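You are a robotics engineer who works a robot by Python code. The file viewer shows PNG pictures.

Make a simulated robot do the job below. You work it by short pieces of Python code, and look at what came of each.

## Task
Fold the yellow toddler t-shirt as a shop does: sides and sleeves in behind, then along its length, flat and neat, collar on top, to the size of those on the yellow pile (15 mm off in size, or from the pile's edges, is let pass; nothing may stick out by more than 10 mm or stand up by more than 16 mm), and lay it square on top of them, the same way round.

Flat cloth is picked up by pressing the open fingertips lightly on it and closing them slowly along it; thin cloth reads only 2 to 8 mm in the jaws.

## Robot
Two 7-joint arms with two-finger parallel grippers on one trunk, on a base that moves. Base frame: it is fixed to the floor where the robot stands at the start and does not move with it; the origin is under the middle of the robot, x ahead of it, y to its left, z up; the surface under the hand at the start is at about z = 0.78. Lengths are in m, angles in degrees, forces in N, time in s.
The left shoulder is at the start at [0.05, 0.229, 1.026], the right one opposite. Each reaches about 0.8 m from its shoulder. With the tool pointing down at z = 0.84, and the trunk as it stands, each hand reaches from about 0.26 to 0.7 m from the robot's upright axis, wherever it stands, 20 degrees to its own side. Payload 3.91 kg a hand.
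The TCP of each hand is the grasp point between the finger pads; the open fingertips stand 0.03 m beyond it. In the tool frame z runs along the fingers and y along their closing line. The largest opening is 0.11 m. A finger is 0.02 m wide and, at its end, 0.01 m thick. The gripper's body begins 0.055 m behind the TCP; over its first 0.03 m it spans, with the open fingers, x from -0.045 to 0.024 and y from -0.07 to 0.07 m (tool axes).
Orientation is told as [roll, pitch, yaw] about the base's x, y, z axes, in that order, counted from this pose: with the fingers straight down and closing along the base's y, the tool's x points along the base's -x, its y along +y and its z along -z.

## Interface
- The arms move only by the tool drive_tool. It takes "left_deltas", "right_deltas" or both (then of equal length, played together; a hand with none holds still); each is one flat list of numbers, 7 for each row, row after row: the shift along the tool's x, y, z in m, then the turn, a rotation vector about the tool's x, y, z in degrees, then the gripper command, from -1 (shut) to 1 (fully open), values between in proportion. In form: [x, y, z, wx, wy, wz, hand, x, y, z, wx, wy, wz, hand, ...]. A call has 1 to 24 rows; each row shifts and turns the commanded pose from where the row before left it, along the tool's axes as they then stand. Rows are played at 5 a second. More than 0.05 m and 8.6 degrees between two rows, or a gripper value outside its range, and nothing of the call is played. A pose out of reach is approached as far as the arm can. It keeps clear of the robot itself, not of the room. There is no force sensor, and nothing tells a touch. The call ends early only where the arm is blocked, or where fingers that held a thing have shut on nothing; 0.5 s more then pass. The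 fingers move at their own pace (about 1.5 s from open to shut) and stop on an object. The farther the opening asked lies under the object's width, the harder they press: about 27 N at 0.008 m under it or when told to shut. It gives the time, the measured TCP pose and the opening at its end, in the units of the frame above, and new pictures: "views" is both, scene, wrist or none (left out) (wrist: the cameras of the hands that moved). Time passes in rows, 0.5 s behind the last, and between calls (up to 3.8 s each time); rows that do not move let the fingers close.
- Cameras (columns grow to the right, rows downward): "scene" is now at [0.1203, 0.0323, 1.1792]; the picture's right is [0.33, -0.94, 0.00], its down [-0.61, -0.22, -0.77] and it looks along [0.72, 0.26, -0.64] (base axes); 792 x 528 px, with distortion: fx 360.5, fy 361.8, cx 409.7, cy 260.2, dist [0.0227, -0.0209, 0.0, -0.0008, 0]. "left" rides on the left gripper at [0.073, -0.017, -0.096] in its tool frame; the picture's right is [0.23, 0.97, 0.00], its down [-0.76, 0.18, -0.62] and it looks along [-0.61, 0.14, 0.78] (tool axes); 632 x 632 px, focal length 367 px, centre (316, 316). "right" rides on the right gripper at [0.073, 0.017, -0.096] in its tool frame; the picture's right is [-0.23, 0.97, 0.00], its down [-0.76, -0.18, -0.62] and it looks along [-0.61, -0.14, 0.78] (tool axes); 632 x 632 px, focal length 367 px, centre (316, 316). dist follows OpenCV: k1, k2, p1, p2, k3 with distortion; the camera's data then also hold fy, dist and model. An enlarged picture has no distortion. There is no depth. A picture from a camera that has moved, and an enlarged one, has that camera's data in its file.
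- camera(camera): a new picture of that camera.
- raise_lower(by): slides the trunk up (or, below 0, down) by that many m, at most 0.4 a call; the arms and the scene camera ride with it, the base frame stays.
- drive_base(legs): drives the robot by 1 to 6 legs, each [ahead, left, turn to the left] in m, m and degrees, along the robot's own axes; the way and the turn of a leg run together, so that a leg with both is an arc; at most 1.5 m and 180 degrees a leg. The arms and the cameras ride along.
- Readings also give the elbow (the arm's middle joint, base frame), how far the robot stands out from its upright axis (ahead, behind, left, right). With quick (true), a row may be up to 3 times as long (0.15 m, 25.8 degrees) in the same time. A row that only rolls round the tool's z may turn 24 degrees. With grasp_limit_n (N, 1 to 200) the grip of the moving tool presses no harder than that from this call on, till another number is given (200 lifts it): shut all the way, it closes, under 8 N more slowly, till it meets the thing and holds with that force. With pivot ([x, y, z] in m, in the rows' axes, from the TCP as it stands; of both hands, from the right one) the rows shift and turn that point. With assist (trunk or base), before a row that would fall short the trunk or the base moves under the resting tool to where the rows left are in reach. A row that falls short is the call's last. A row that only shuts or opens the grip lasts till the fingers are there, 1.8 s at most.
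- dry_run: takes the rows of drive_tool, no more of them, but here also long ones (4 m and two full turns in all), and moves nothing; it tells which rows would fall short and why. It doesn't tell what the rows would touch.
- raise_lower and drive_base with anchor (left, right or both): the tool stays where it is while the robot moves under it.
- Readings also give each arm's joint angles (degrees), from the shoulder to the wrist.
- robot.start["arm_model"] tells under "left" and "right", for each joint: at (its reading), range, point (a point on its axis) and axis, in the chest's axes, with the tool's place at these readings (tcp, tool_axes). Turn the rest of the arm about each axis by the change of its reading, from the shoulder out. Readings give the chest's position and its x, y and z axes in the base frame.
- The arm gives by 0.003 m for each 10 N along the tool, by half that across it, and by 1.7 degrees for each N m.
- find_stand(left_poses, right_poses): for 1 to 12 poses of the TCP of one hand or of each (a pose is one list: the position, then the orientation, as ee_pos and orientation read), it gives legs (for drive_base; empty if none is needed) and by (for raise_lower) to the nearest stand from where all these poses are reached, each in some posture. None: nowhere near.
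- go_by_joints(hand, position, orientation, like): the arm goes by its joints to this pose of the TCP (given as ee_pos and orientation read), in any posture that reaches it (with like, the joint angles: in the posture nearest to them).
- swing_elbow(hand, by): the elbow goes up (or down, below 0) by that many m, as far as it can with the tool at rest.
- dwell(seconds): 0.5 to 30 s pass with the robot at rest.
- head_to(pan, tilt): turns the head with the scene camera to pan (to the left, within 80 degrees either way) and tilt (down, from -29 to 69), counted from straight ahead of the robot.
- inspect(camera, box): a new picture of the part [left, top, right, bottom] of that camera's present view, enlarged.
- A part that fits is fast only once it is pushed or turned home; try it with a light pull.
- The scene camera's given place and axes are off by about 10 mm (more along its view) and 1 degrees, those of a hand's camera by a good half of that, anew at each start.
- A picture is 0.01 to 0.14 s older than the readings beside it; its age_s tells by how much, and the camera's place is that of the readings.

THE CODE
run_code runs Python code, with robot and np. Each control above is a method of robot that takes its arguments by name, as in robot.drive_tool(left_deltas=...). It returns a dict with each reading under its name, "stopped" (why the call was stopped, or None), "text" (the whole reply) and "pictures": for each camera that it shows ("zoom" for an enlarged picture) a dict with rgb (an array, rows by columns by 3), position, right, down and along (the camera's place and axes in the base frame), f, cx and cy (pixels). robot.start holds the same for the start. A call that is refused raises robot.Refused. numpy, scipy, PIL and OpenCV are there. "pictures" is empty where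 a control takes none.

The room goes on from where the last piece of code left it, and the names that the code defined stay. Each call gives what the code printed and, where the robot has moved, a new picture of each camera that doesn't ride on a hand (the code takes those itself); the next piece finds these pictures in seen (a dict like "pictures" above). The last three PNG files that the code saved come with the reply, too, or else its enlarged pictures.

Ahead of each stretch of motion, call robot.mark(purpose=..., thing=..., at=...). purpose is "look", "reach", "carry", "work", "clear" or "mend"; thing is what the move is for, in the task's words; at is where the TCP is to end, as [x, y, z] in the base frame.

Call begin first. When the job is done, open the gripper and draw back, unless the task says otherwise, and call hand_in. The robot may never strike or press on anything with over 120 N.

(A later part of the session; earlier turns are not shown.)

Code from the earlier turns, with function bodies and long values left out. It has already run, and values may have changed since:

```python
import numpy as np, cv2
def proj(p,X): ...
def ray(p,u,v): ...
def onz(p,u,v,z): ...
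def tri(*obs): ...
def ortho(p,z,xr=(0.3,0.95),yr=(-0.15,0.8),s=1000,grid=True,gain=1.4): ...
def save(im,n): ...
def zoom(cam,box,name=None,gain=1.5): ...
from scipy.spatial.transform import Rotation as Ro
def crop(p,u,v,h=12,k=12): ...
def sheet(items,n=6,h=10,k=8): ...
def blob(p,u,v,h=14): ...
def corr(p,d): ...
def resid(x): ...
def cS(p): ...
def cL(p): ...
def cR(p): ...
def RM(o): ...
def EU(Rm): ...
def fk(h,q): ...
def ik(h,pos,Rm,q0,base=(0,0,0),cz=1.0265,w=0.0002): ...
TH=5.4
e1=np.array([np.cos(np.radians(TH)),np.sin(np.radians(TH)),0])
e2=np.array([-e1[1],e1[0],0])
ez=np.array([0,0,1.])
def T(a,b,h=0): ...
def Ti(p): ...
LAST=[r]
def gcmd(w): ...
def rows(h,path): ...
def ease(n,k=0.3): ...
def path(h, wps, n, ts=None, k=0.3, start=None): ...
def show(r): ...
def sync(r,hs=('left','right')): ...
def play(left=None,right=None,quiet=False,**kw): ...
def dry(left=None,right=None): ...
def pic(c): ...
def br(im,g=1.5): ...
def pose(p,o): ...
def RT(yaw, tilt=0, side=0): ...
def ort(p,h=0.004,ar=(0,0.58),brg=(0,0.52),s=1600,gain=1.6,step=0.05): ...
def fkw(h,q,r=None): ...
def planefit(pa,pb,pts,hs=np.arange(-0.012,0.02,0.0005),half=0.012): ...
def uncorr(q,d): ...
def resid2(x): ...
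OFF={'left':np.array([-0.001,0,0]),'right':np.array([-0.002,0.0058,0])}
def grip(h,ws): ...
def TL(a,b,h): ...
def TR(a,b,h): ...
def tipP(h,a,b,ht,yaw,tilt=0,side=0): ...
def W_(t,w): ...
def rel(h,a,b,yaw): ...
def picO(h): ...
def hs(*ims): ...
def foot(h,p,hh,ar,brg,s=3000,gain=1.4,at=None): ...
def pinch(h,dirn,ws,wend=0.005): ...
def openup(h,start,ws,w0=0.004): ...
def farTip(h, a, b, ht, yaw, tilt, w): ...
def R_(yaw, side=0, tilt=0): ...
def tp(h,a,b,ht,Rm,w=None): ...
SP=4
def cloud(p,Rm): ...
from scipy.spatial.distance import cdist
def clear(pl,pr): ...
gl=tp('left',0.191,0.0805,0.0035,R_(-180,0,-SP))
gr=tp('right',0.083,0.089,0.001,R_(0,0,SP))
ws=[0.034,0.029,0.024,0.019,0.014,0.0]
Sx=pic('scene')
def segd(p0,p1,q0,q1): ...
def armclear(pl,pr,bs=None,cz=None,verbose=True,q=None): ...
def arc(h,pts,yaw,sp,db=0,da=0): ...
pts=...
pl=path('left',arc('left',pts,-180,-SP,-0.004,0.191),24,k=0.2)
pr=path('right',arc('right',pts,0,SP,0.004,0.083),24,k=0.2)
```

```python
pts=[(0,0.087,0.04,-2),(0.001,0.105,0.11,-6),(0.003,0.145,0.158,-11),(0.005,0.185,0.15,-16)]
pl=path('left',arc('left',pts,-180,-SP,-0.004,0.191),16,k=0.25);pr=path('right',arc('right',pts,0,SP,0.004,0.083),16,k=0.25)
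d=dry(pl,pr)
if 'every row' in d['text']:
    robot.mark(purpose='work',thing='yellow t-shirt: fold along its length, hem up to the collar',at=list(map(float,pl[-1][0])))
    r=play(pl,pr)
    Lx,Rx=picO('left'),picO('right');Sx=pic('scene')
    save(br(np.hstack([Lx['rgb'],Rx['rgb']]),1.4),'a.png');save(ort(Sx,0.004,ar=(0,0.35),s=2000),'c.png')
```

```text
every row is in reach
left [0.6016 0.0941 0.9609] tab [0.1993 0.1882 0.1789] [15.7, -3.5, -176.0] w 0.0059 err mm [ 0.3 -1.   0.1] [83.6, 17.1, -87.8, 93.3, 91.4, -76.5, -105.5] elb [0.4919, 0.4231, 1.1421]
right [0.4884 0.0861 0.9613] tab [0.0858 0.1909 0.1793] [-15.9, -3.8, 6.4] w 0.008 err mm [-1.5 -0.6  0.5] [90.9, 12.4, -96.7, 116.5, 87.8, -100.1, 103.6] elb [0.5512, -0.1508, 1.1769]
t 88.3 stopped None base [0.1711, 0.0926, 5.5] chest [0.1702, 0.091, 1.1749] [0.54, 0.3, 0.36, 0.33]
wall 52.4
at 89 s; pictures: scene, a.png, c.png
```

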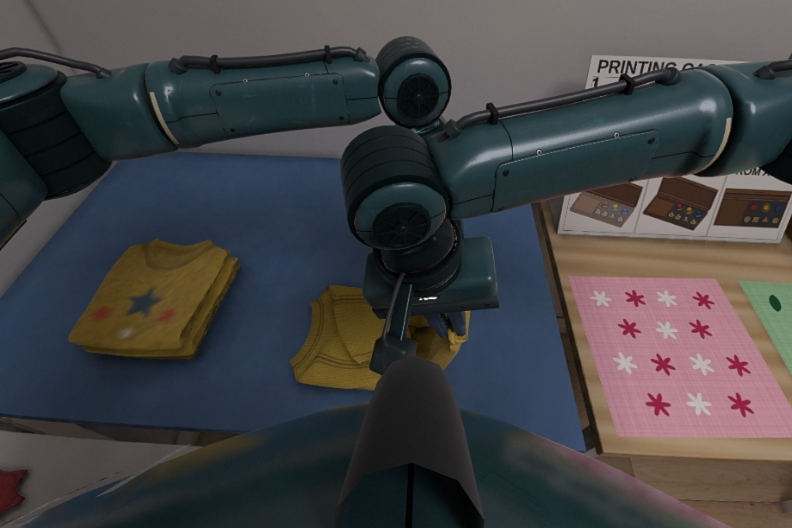

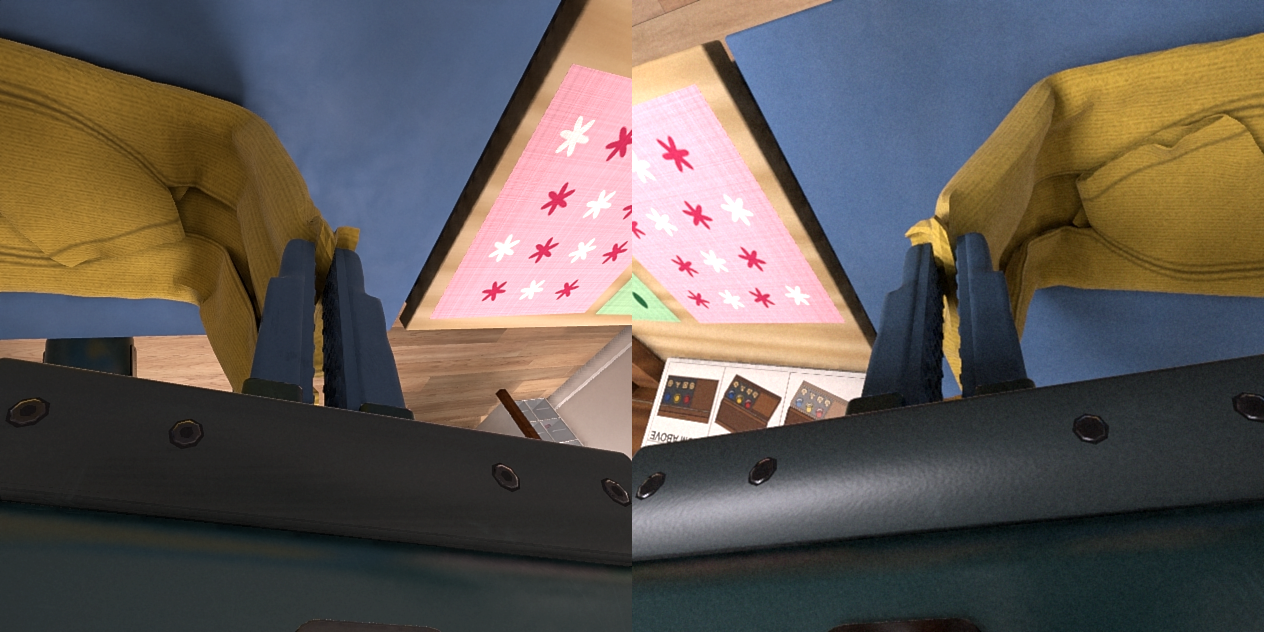

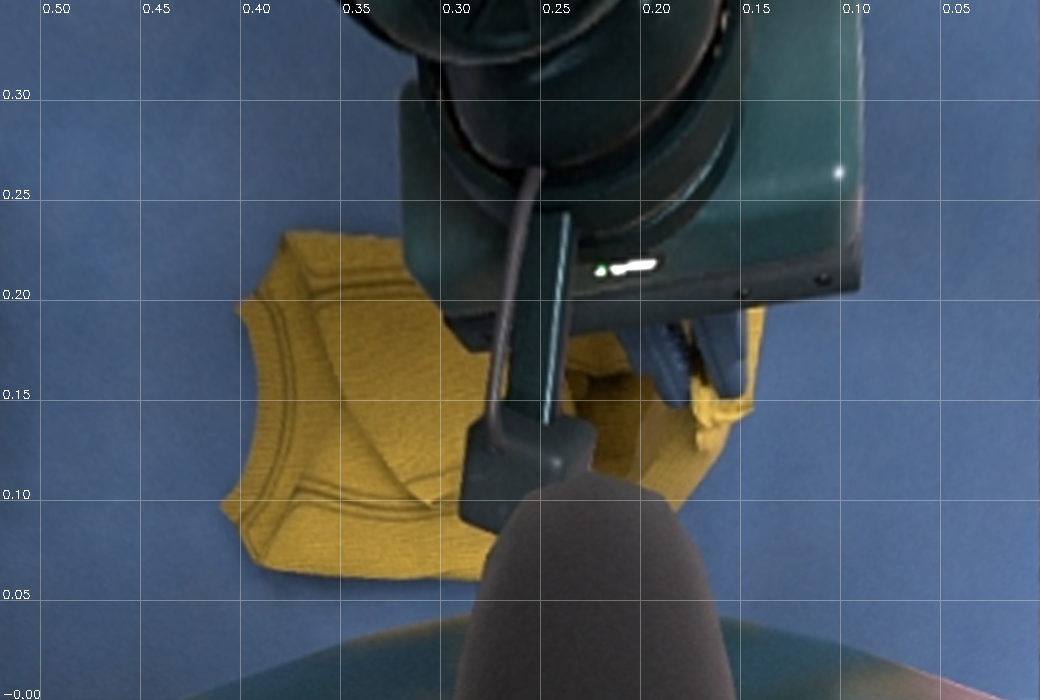

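```python
pts=[(0.008,0.245,0.12,-20),(0.011,0.298,0.07,-21),(0.012,0.327,0.036,-21)]
pl=path('left',arc('left',pts,-180,-SP,-0.0045,0.191),14,k=0.25);pr=path('right',arc('right',pts,0,SP,0.0045,0.083),14,k=0.25)
d=dry(pl,pr)
if 'every row' in d['text']:
    robot.mark(purpose='work',thing='yellow t-shirt: lay the hem on the collar half',at=list(map(float,pl[-1][0])))
    r=play(pl,pr)
    Lx,Rx=picO('left'),picO('right');Sx=pic('scene')
    save(br(np.hstack([Lx['rgb'],Rx['rgb']]),1.4),'a.png');save(ort(Sx,0.012,ar=(0,0.35),s=2000),'c.png')
    save(hs(ort(Lx,0.012,ar=(0.02,0.28),brg=(0.17,0.44),s=2000,step=0.02),ort(Rx,0.012,ar=(0.02,0.28),brg=(0.17,0.44),s=2000,step=0.02)),'b.png')
```

```text
every row is in reach
left [0.595  0.2385 0.8463] tab [0.2063 0.3326 0.0643] [20.8, -3.5, -176.1] w 0.0059 err mm [ 0.3 -0.5  0.4] [69.4, 40.9, -90.3, 98.1, 87.9, -63.5, -126.7] elb [0.413, 0.532, 1.0879]
right [0.4825 0.2314 0.8466] tab [0.0936 0.3361 0.0646] [-21.2, -3.8, 6.7] w 0.008 err mm [-0.7 -0.2  0.7] [78.8, -19.7, -108.8, 75.2, 81.9, -94.5, 97.0] elb [0.507, 0.015, 1.113]
t 95.6 stopped None base [0.1711, 0.0926, 5.5] chest [0.17, 0.0909, 1.175] [0.55, 0.3, 0.48, 0.3]
wall 48.7
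at 96 s; pictures: scene, a.png, c.png, b.png
```

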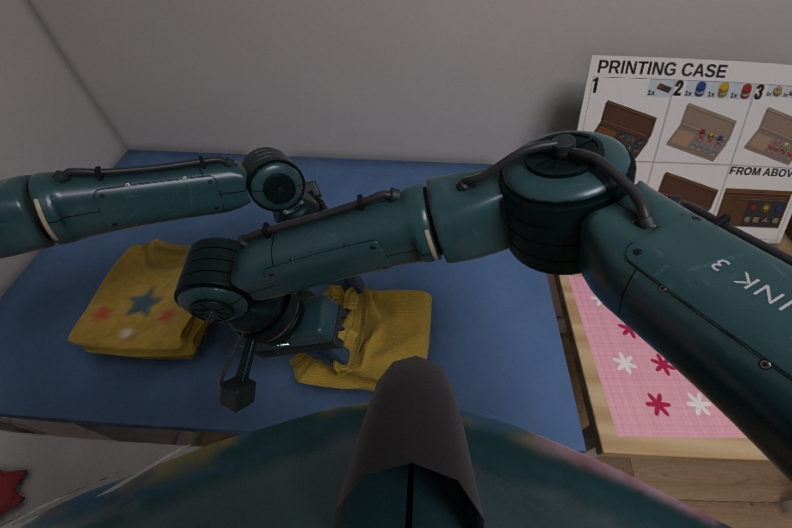

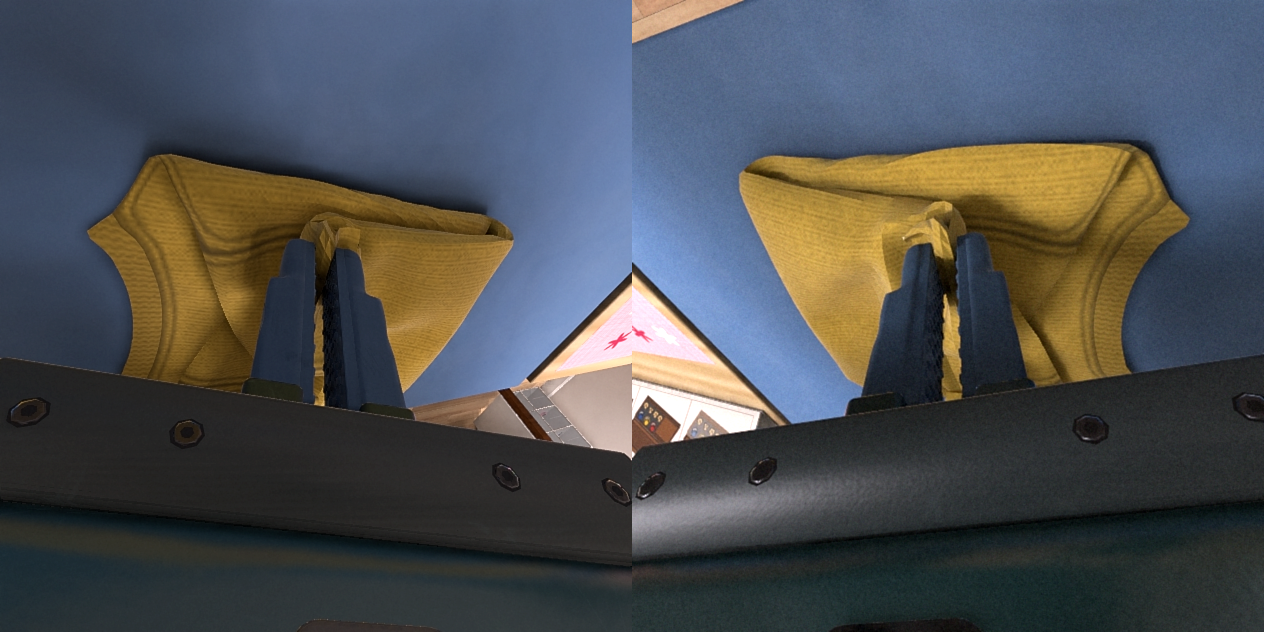

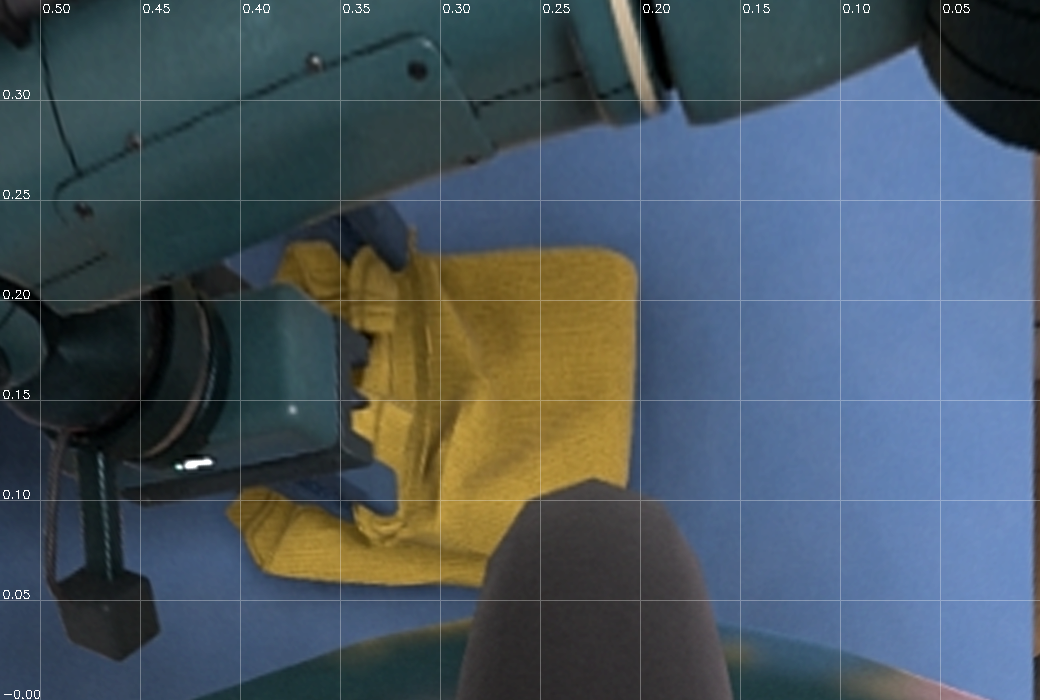

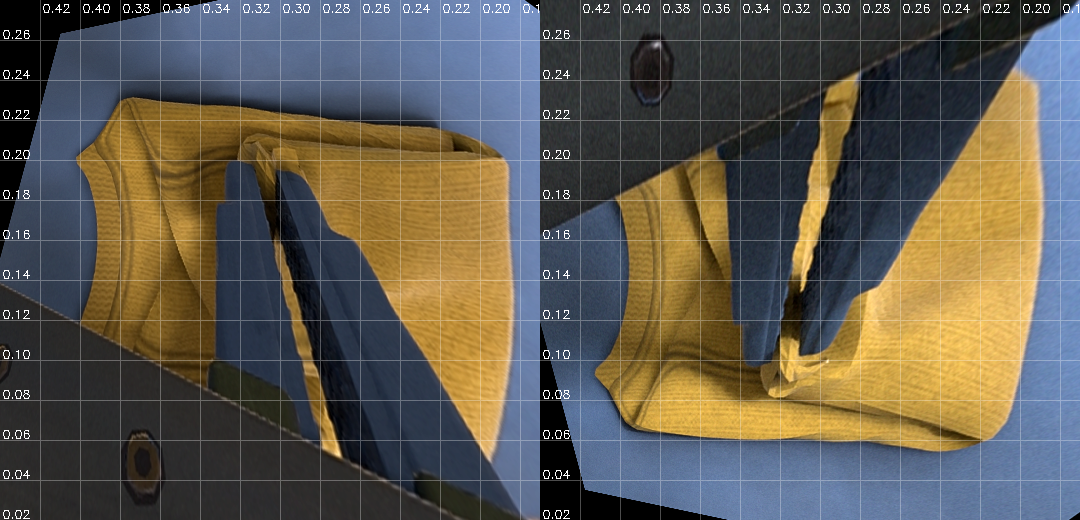

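```python
pts=[(0.012,0.339,0.028,-21)]
pl=path('left',arc('left',pts,-180,-SP,-0.0045,0.191),4);pr=path('right',arc('right',pts,0,SP,0.0045,0.083),4)
pl+=openup('left',pl[-1],[0.016,0.026,0.036,0.044],0.006);pr+=openup('right',pr[-1],[0.018,0.027,0.036,0.044],0.008)
d=dry(pl,pr)
if 'every row' in d['text']:
    robot.mark(purpose='work',thing='yellow t-shirt: set the hem down and let go',at=list(map(float,pl[-1][0])))
    r=play(pl,pr)
    Lx,Rx=picO('left'),picO('right');Sx=pic('scene')
    save(br(np.hstack([Lx['rgb'],Rx['rgb']]),1.5),'a.png');save(ort(Sx,0.012,ar=(0,0.35),s=2000),'c.png')
    save(br(hs(zoom('left',[200,130,520,400])['rgb'],zoom('right',[100,130,420,400])['rgb']),1.7),'b.png')
```

```text
every row is in reach
left [0.5959 0.2331 0.8455] tab [0.2067 0.3271 0.0635] [20.8, -3.5, -176.1] w 0.0437 err mm [ 0.6 -0.2  0.8] [69.9, 39.9, -91.2, 97.6, 87.9, -62.8, -126.2] elb [0.416, 0.528, 1.0901]
right [0.4825 0.2269 0.8451] tab [0.0932 0.3316 0.0631] [-21.2, -3.9, 6.8] w 0.0444 err mm [-1.1  0.   0.7] [78.4, -18.8, -108.9, 76.3, 81.3, -94.4, 97.3] elb [0.509, 0.0109, 1.112]
t 101.9 stopped None base [0.1711, 0.0926, 5.5] chest [0.17, 0.091, 1.1763] [0.55, 0.3, 0.47, 0.3]
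wall 32.0
at 102 s; pictures: scene, a.png, c.png, b.png
```

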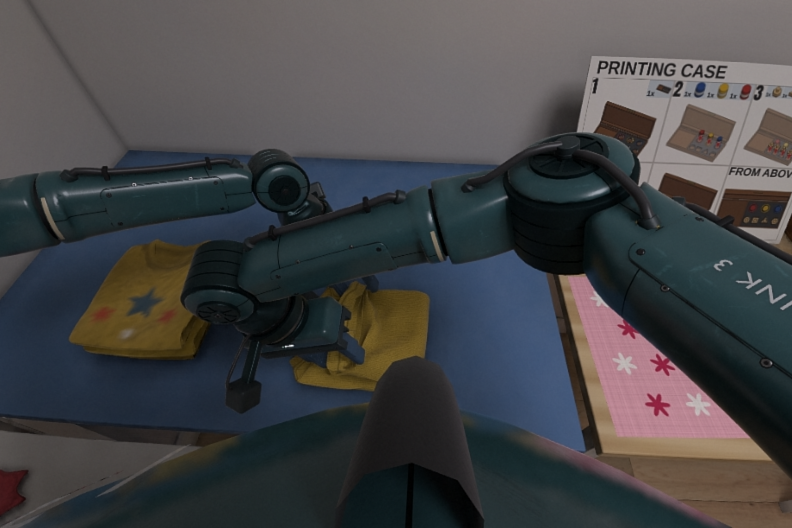

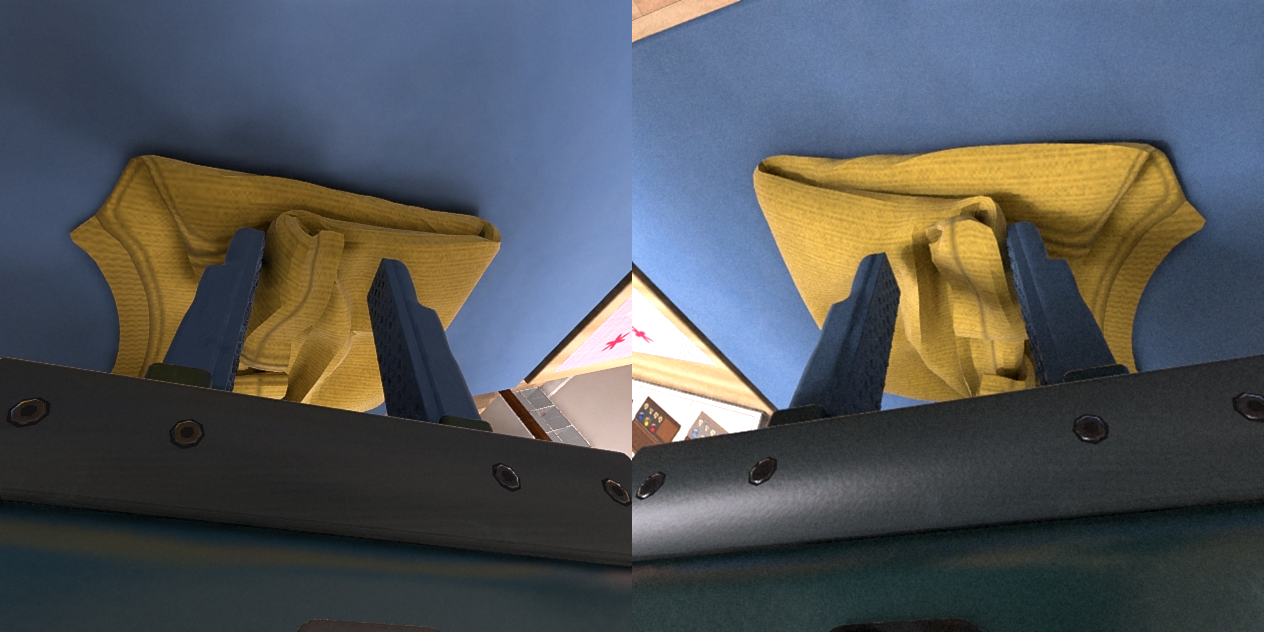

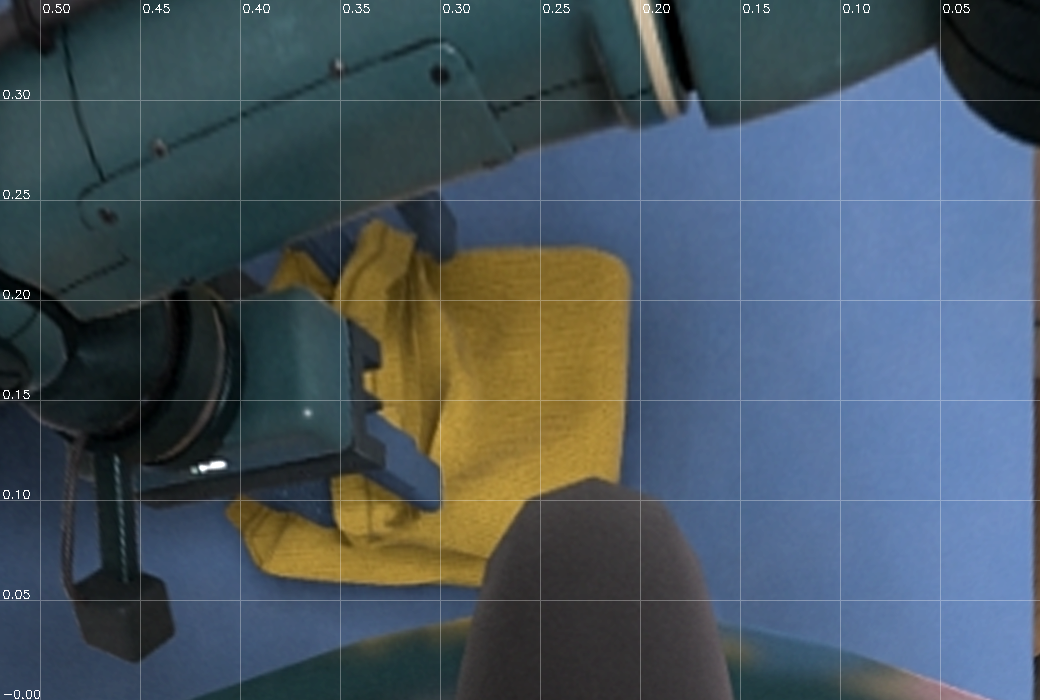

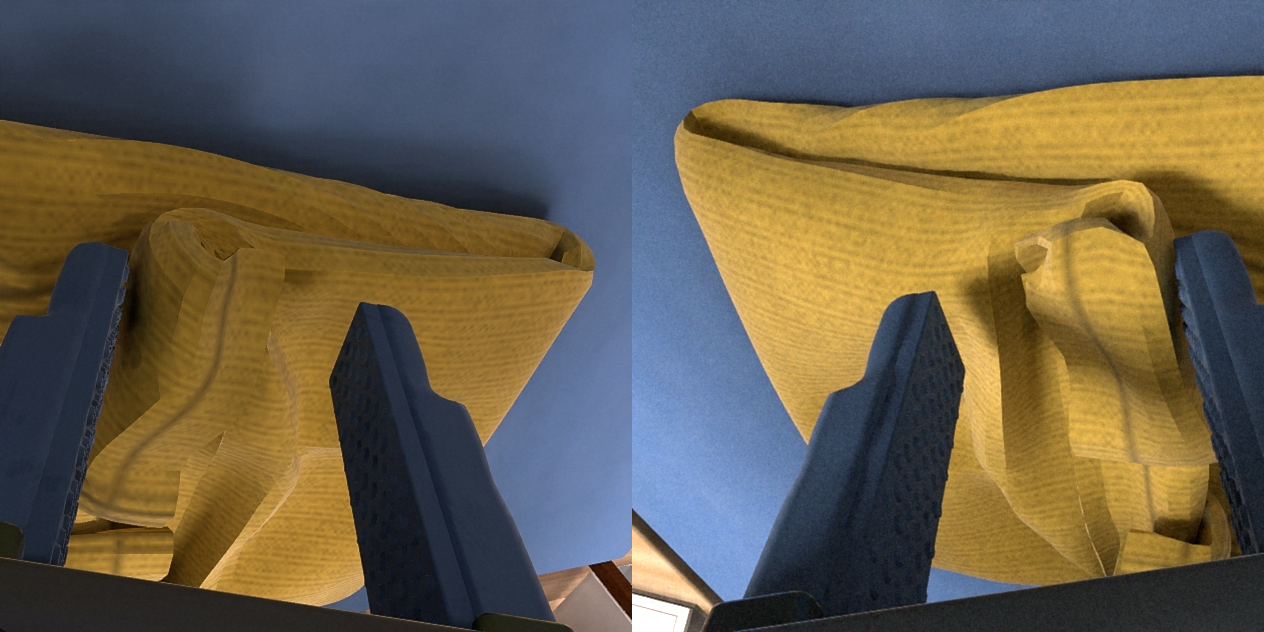

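```python
def trail(h,a,b,ht,Rm,w):
    tr=-Rm[:,1]*np.sign(Rm[:,1]@e2)
    return (T(a,b,ht)-OFF[h]-Rm[:,2]*0.03-tr*w/2,Rm,w)
pts=[(0.304,0.031,-3,0.055),(0.345,0.027,9,0.055),(0.378,0.020,14,0.055)]
pl=path('left',[trail('left',0.202,b-0.0045,ht,R_(-180,sd,-SP),w) for b,ht,sd,w in pts],14,ts=[0.3,0.68,1],k=0.2)
pr=path('right',[trail('right',0.096,b+0.0045,ht,R_(0,sd,SP),w) for b,ht,sd,w in pts],14,ts=[0.3,0.68,1],k=0.2)
d=dry(pl,pr)
def look(h=0.012,ar=(0,0.35),brg=(0,0.52),g=1.5):
    global Lx,Rx,Sx
    Lx,Rx=picO('left'),picO('right');Sx=pic('scene')
    save(br(np.hstack([Lx['rgb'],Rx['rgb']]),g),'a.png');save(ort(Sx,h,ar=ar,brg=brg,s=2000),'c.png')
if 'every row' in d['text']:
    robot.mark(purpose='work',thing='yellow t-shirt: smooth the hem flat',at=list(map(float,pl[-1][0])))
    r=play(pl,pr);look()
```

```text
every row is in reach
left [0.5878 0.2987 0.8387] tab [0.2048 0.3932 0.0567] [-13.9, -3.7, -173.7] w 0.0556 err mm [-0.3  0.3  1. ] [79.1, 31.8, -103.8, 95.6, 76.5, -86.0, -112.3] elb [0.4521, 0.4939, 1.1211]
right [0.4778 0.2908 0.8382] tab [0.0946 0.3957 0.0562] [13.8, -4.0, 4.4] w 0.0553 err mm [-0.8 -0.4  0.5] [72.7, -7.9, -102.8, 87.9, 66.2, -66.7, 101.6] elb [0.5229, -0.045, 1.0819]
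t 104.9 stopped None base [0.1711, 0.0926, 5.5] chest [0.17, 0.091, 1.1771] [0.54, 0.3, 0.44, 0.3]
wall 42.3
at 105 s; pictures: scene, a.png, c.png
```

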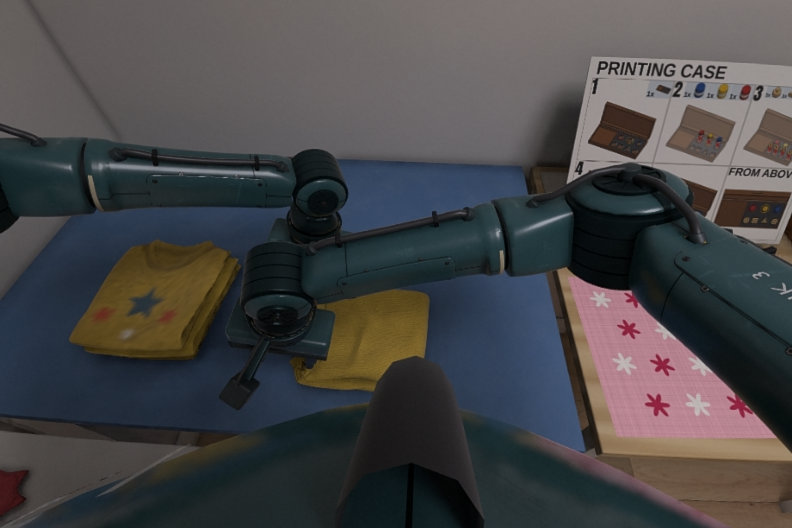

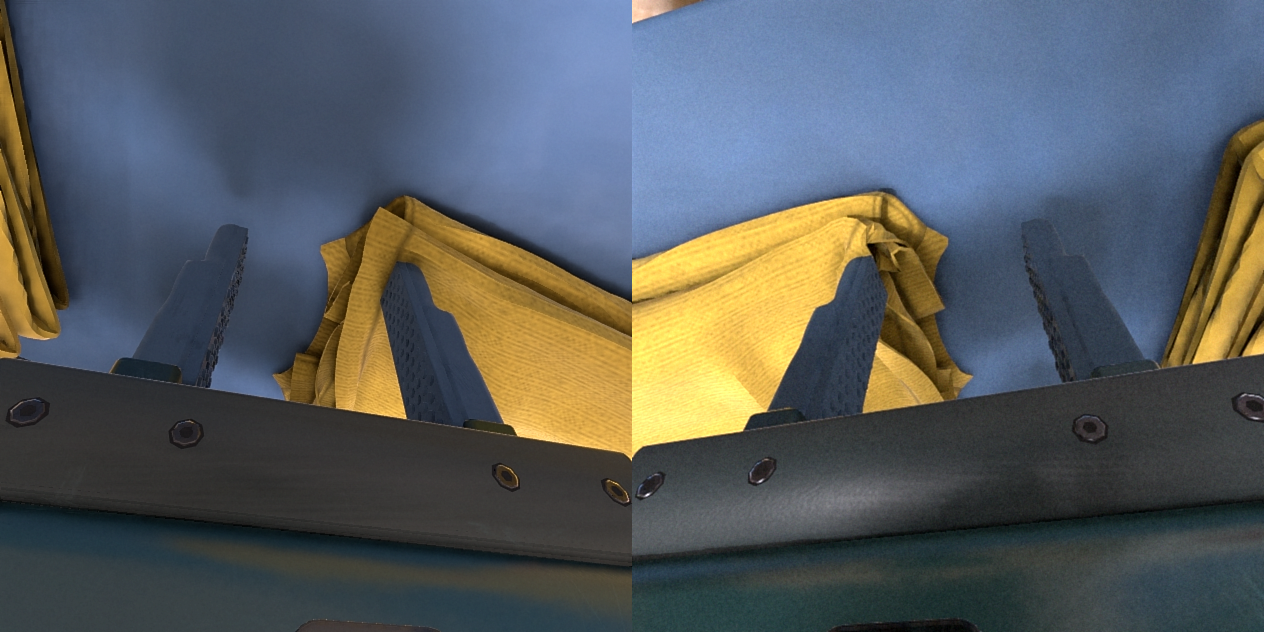

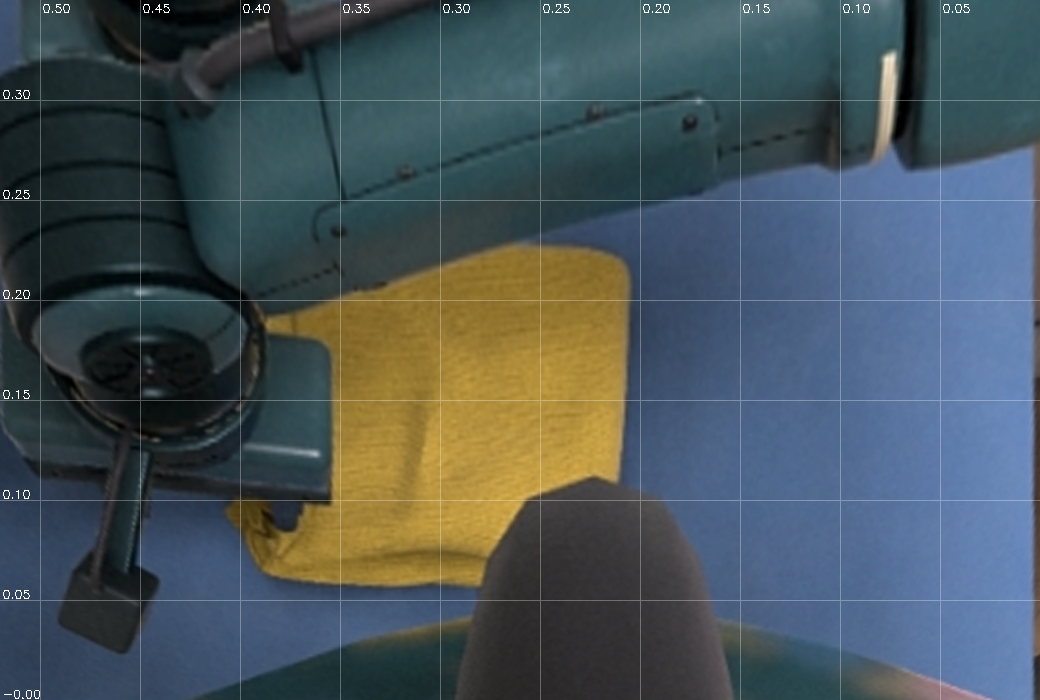

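```python
zl_=zoom('left',[250,180,470,420],'a.png',1.4);zr=zoom('right',[150,180,370,420],'b.png',1.4)
save(hs(ort(Lx,0.012,ar=(0.02,0.28),brg=(0.25,0.44),s=2500,step=0.02,gain=1.3),ort(Rx,0.012,ar=(0.02,0.28),brg=(0.25,0.44),s=2500,step=0.02,gain=1.3)),'c.png')
```

```text
at 105 s; pictures: a.png, b.png, c.png
```

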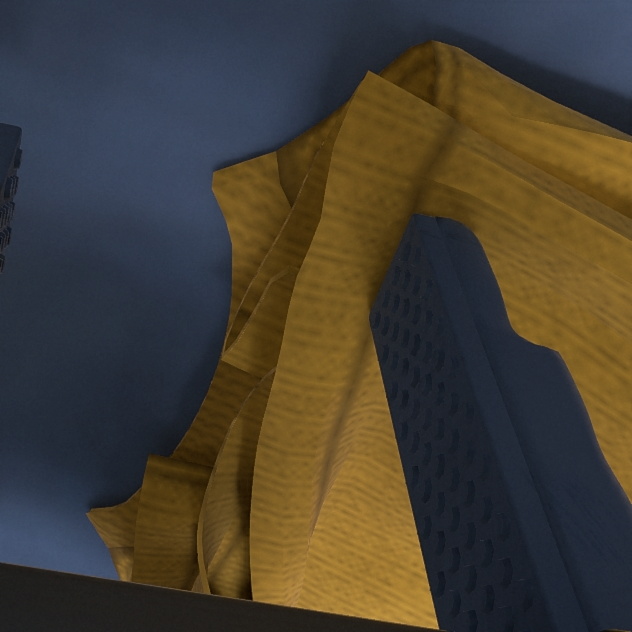

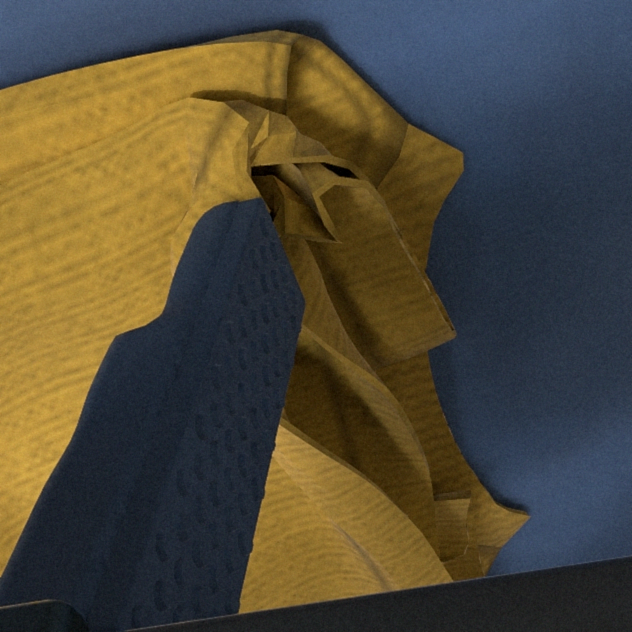

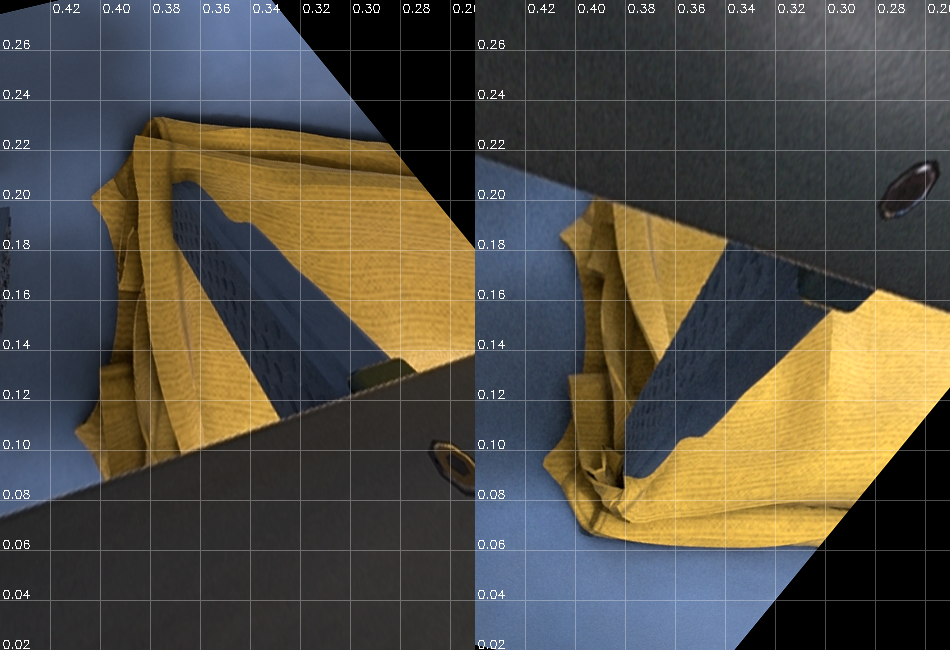

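```python
pl=path('left',[trail('left',0.202,0.3735,0.0095,R_(-180,14,-SP),0.055)],4);pr=path('right',[trail('right',0.096,0.3825,0.009,R_(0,14,SP),0.055)],4)
robot.mark(purpose='work',thing='yellow t-shirt: pat the hem flat',at=list(map(float,pl[-1][0])))
r=play(pl,pr)
def lowP(h,a,b,ht,side,w):
    return trail(h,a,b,ht,R_(-180,side,-SP) if h=='left' else R_(0,side,SP),w)
pts=[(0.372,0.04,14,0.055),(0.28,0.06,22,0.05),(0.20,0.045,29,0.046),(0.188,0.022,30,0.046)]
pl=path('left',[lowP('left',0.202-0.01*f,b-0.002,ht,sd,w) for (b,ht,sd,w),f in zip(pts,(0,.5,1,1))],14,k=0.25)
pr=path('right',[lowP('right',0.096-0.013*f,b+0.004,ht,sd,w) for (b,ht,sd,w),f in zip(pts,(0,.5,1,1))],14,k=0.25)
d=dry(pl,pr)
if 'every row' in d['text']:
    robot.mark(purpose='reach',thing='yellow t-shirt: its folded edge',at=list(map(float,pl[-1][0])))
    r=play(pl,pr);look()
    save(hs(ort(Lx,0.012,ar=(0.02,0.28),brg=(0.16,0.44),s=2000,step=0.02,gain=1.3),ort(Rx,0.012,ar=(0.02,0.28),brg=(0.16,0.44),s=2000,step=0.02,gain=1.3)),'b.png')
```

```text
left [0.5886 0.2988 0.829 ] tab [0.2056 0.3932 0.047 ] [-13.9, -3.7, -173.8] w 0.0556 err mm [0.5 0.4 1.8] [78.1, 31.4, -104.1, 94.4, 75.7, -85.1, -112.7] elb [0.453, 0.4918, 1.1159]
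right [0.4775 0.2908 0.8276] tab [0.0943 0.3957 0.0456] [13.8, -4.0, 4.4] w 0.0553 err mm [-1.1 -0.4  0.9] [71.6, -8.0, -103.6, 86.9, 65.3, -65.8, 101.3] elb [0.5209, -0.044, 1.0768]
t 106.1 stopped None base [0.1711, 0.0926, 5.5] chest [0.1699, 0.091, 1.1771] [0.54, 0.3, 0.44, 0.3]
wall 14.7
every row is in reach
left [0.5971 0.0956 0.8413] tab [0.195  0.1901 0.0593] [-30.0, -3.1, -172.5] w 0.0469 err mm [-0.1 -0.8 -0.1] [75.8, -13.4, -105.6, 57.1, 80.0, -102.2, -105.2] elb [0.4931, 0.2599, 1.0977]
right [0.4844 0.0857 0.8421] tab [0.0818 0.1908 0.0601] [30.3, -3.7, 3.3] w 0.0465 err mm [-0.5 -0.2  0.7] [70.5, 40.9, -106.3, 124.9, 54.7, -45.7, 93.7] elb [0.488, -0.2989, 1.089]
t 109.5 stopped None base [0.1711, 0.0926, 5.5] chest [0.1701, 0.0909, 1.1766] [0.54, 0.3, 0.3, 0.48]
wall 19.3
at 109 s; pictures: scene, a.png, c.png, b.png
```

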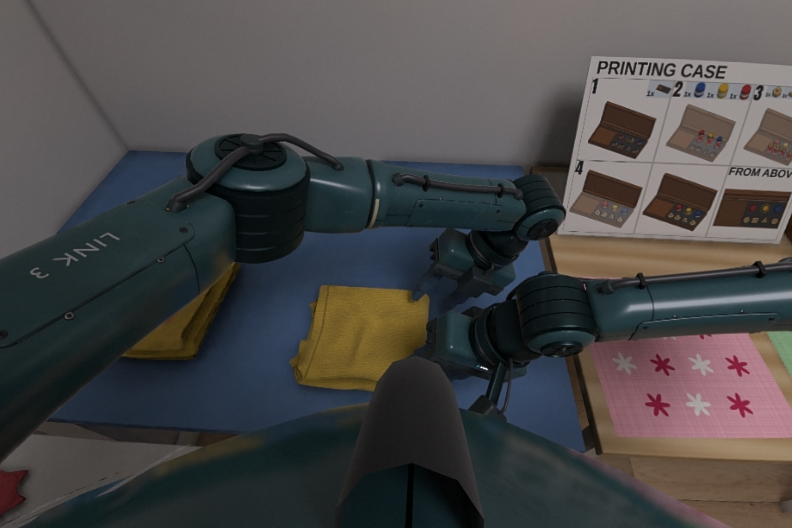

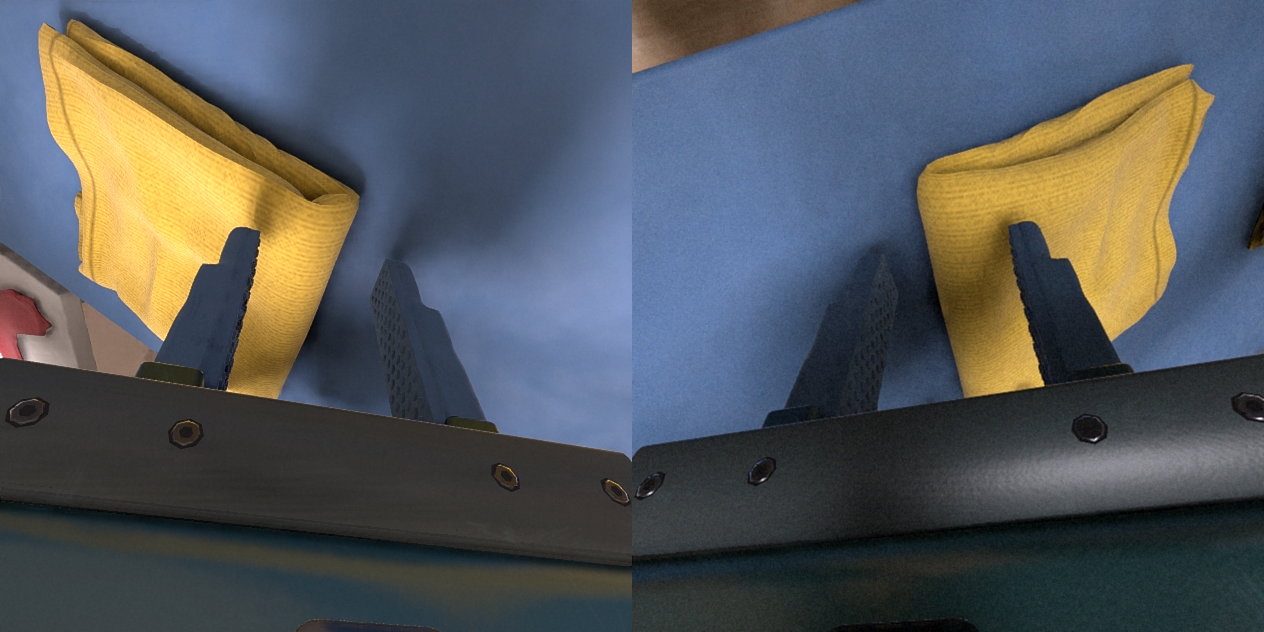

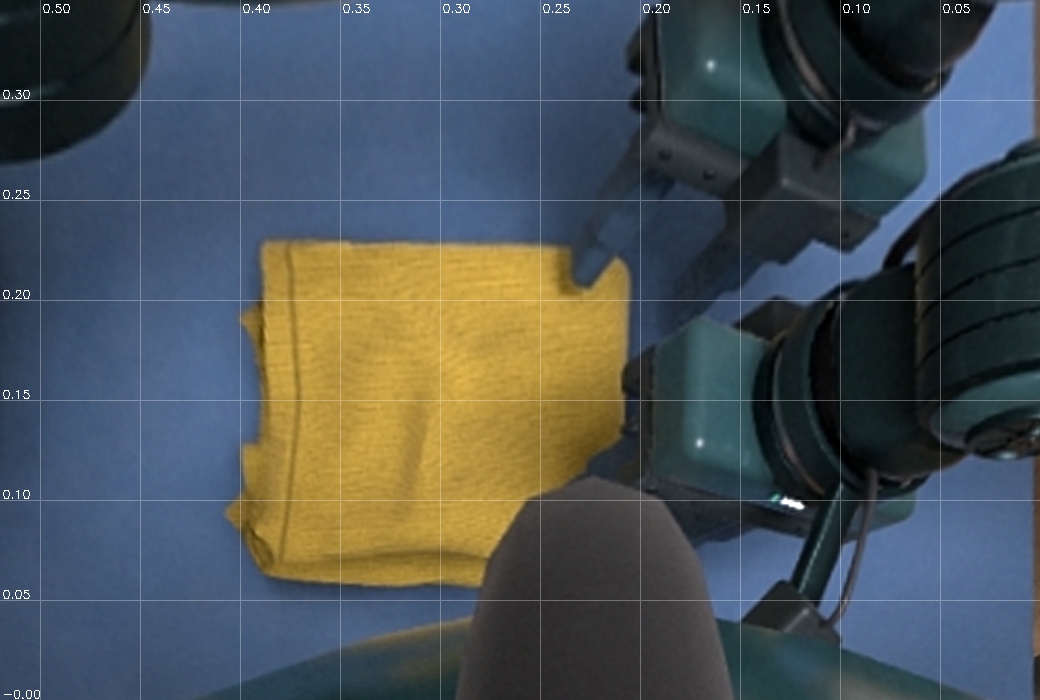

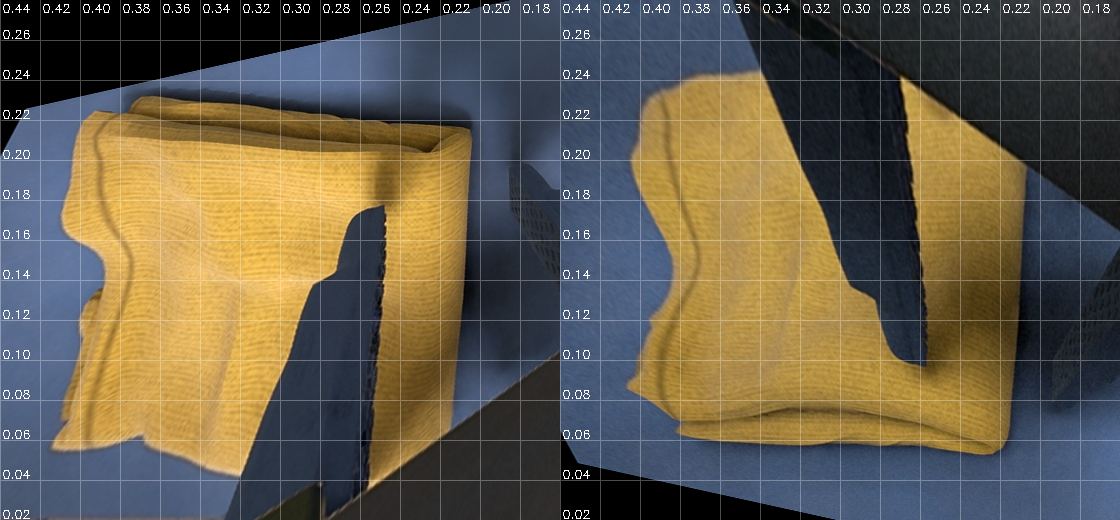

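```python
def pair(a,b,ht,rot,side,half=0.0545,w=0.0):
    # tips' midpoint (a,b,ht); rot about z from the present arrangement (left hand on the far side)
    Z_=Ro.from_euler('z',rot,degrees=True).as_matrix();c=T(a,b,ht);out=[]
    for h,sg,Rm in(('left',1,R_(-180,side,-SP)),('right',-1,R_(0,side,SP))):
        Rm=Z_@Rm;out.append((c+sg*half*(Z_@e1)-OFF[h]-Rm[:,2]*0.03,Rm,w))
    return out
def seq(keys,n=3):
    out=[]
    for k0,k1 in zip(keys[:-1],keys[1:]):
        for t in np.arange(n)/n: out.append(pair(*(np.array(k0)*(1-t)+np.array(k1)*t)))
    out.append(pair(*keys[-1]));return [o[0] for o in out],[o[1] for o in out]
pl,pr=seq([(0.137,0.235,0.012,0,35),(0.137,0.27,0.12,0,15),(0.16,0.28,0.27,20,-10)],2)
_,q1=armclear(pl,pr)
hd=52
b2=(0.16,0.085,TH+hd)
# after the base turn, hands ride along
v=Ro.from_euler('z',hd,degrees=True).as_matrix()@(T(0.16,0.28,0)-[0.17,0.091,0.782])+[b2[0],b2[1],0.782];k0=(*Ti(v)[:2],0.27,20+hd,-10);print(k0)
for tl in (-50,-70):
    print('tilt',tl)
    pl,pr=seq([k0,(0.295,0.628,0.265,90,tl),(0.115,0.628,0.075,90,tl),(0.07,0.628,0.095,90,tl)],3)
    armclear(pl,pr,bs=b2,q=q1)
A_,B_=pair(0.295,0.628,0.265,90,-60),pair(0.115,0.628,0.075,90,-60)
print(robot.find_stand(left_poses=[pose(k[0][0],EU(k[0][1])) for k in(A_,B_)],right_poses=[pose(k[1][0],EU(k[1][1])) for k in(A_,B_)])['text'])
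```

```text
[0.195 0.218 0.037] [  74.  -13. -109.   55.   78. -103. -106.] [  65.   39. -106.  120.   51.  -39.   94.] [0.131 0.139 0.    0.   ]
[0.195 0.24  0.093] [  80.    1. -102.   76.   82. -102. -102.] [  75.   30. -103.  124.   59.  -57.  101.] [0.134 0.139 0.    0.   ]
[0.195 0.262 0.149] [  84.   12.  -94.   89.   85. -100. -102.] [ 85.  20. -98. 122.  73. -71. 105.] [0.134 0.138 0.    0.   ]
[0.205 0.283 0.225] [ 88.  23. -84.  96.  93. -98. -97.] [ 94.  12. -90. 114.  90. -87.  92.] [0.138 0.14  0.    0.   ]
[0.212 0.304 0.299] [ 92.  32. -76. 100.  99. -95. -91.] [ 104.    5.  -86.  105.  100. -101.   80.] [0.141 0.141 0.    0.   ]
(np.float64(-0.043455039131035246), np.float64(0.561964319893187), 0.27, 72, -10)
tilt -50
[-0.03   0.617  0.299] [ 92.  32. -76. 101.  99. -95. -90.] [ 104.    5.  -85.  106.  100. -101.   81.] [0.144 0.145 0.    0.   ]
[0.071 0.642 0.296] [ 89.  23. -75.  84.  93. -82. -94.] [ 107.   13.  -94.  102.   91. -105.   60.] [0.144 0.145 0.    0.   ]
[0.171 0.664 0.291] [ 86.  11. -73.  64.  88. -67. -98.] [ 109.   18. -104.   97.   77. -102.   41.] [0.143 0.145 0.    0.   ]
[0.273 0.684 0.284] [  85.   -8.  -69.   32.   89.  -50. -113.] [ 109.   22. -115.   90.   62.  -92.   27.] [0.138 0.145 0.    0.   ]
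[0.213 0.684 0.221] [  76.    9.  -74.   60.   81.  -45. -100.] [ 103.   16. -116.   93.   60.  -95.   39.] [0.144 0.145 0.    0.   ]
[0.153 0.684 0.158] [ 68.  21. -76.  74.  76. -40. -96.] [  96.    8. -118.   93.   58.  -98.   49.] [0.145 0.145 0.    0.   ]
[0.093 0.684 0.094] [ 60.  30. -78.  83.  73. -34. -97.] [  87.   -1. -120.   87.   56.  -99.   57.] [0.145 0.145 0.    0.   ]
[0.078 0.684 0.101] [ 60.  33. -78.  87.  72. -34. -95.] [  87.   -3. -119.   88.   57. -101.   57.] [0.145 0.145 0.    0.   ]
[0.063 0.684 0.108] [ 60.  36. -77.  90.  72. -35. -94.] [  87.   -4. -118.   88.   58. -103.   58.] [0.145 0.145 0.    0.   ]
[0.048 0.684 0.114] [ 60.  39. -77.  94.  72. -35. -94.] [  87.   -6. -117.   88.   59. -105.   59.] [0.145 0.145 0.    0.   ]
tilt -70
[-0.03   0.617  0.299] [ 92.  32. -76. 101.  99. -95. -90.] [ 104.    5.  -85.  106.  100. -101.   81.] [0.144 0.145 0.    0.   ]
[0.067 0.642 0.294] [ 86.  27. -73.  89.  91. -76. -94.] [ 108.    9.  -97.  101.   90. -108.   61.] [0.144 0.145 0.    0.   ]
[0.166 0.665 0.286] [ 79.  18. -70.  75.  84. -54. -98.] [ 112.   11. -112.   98.   73. -106.   46.] [0.144 0.145 0.    0.   ]
[0.268 0.684 0.275] [  73.    2.  -64.   51.   86.  -30. -115.] [ 111.   13. -129.   92.   53.  -97.   40.] [0.142 0.145 0.    0.   ]
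[0.208 0.684 0.212] [  63.   14.  -67.   68.   80.  -26. -110.] [ 103.    5. -129.   92.   53. -103.   49.] [0.144 0.145 0.    0.   ]
[0.148 0.684 0.149] [  54.   24.  -67.   77.   81.  -21. -114.] [  94.   -4. -130.   87.   53. -107.   56.] [0.144 0.145 0.    0.   ]
[0.088 0.684 0.085] [  43.   30.  -63.   82.   92.  -18. -132.] [  83.  -13. -132.   77.   52. -109.   60.] [0.143 0.145 0.    0.   ]
[0.073 0.684 0.092] [  42.   33.  -63.   85.   90.  -18. -129.] [  83.  -14. -130.   78.   53. -111.   61.] [0.143 0.145 0.    0.   ]
[0.058 0.684 0.099] [  42.   36.  -63.   89.   89.  -18. -127.] [  83.  -16. -129.   78.   54. -113.   61.] [0.143 0.145 0.    0.   ]
[0.043 0.684 0.105] [  41.   39.  -63.   92.   89.  -18. -126.] [  85.  -19. -130.   78.   57. -113.   62.] [0.144 0.145 0.    0.   ]
legs: [[-0.075, 0.0, 0.0], [0.0, 0.0, 30.0]]
by: 0.0
at 109 s; pictures: scene
```

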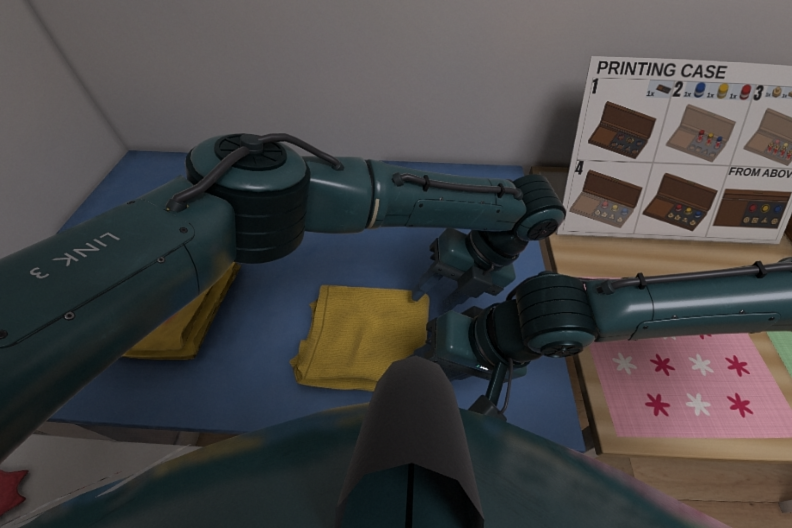

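```python
bnL,bnR=0.2055,0.2145
pl=path('left',[lowP('left',0.192,bnL-0.024,0.013,23,0.041),lowP('left',0.192,bnL-0.024,0.005,22,0.04)],5)
pr=path('right',[lowP('right',0.083,bnR-0.024,0.011,23,0.041),lowP('right',0.083,bnR-0.024,0.003,22,0.04)],5)
pl+=path('left',[lowP('left',0.193,bnL-0.004,0.005,22,0.04)],6,start=pl[-1])
pr+=path('right',[lowP('right',0.084,bnR-0.004,0.003,22,0.04)],6,start=pr[-1])
d=dry(pl,pr)
def sidev(n='b.png',g=1.5): save(br(hs(zoom('left',[170,120,450,400])['rgb'],zoom('right',[182,120,462,400])['rgb']),g),n)
if 'every row' in d['text']:
    robot.mark(purpose='work',thing='yellow t-shirt: roll the fold to length',at=list(map(float,pl[-1][0])))
    r=play(pl,pr);look();sidev()
```

```text
every row is in reach
left [0.5969 0.1142 0.8225] tab [0.1965 0.2086 0.0405] [-22.2, -3.5, -173.0] w 0.0399 err mm [ 0.4 -0.1  0.3] [75.4, -5.3, -105.1, 66.1, 79.7, -94.2, -104.0] elb [0.4978, 0.303, 1.0938]
right [0.4836 0.1063 0.8213] tab [0.083  0.2114 0.0393] [22.0, -3.8, 3.8] w 0.0413 err mm [-0.3 -0.5  1.1] [70.5, 31.2, -107.3, 119.9, 53.9, -54.6, 98.7] elb [0.51, -0.2529, 1.08]
t 112.1 stopped None base [0.1711, 0.0926, 5.5] chest [0.17, 0.091, 1.1769] [0.54, 0.3, 0.3, 0.44]
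wall 31.6
at 112 s; pictures: scene, a.png, c.png, b.png
```

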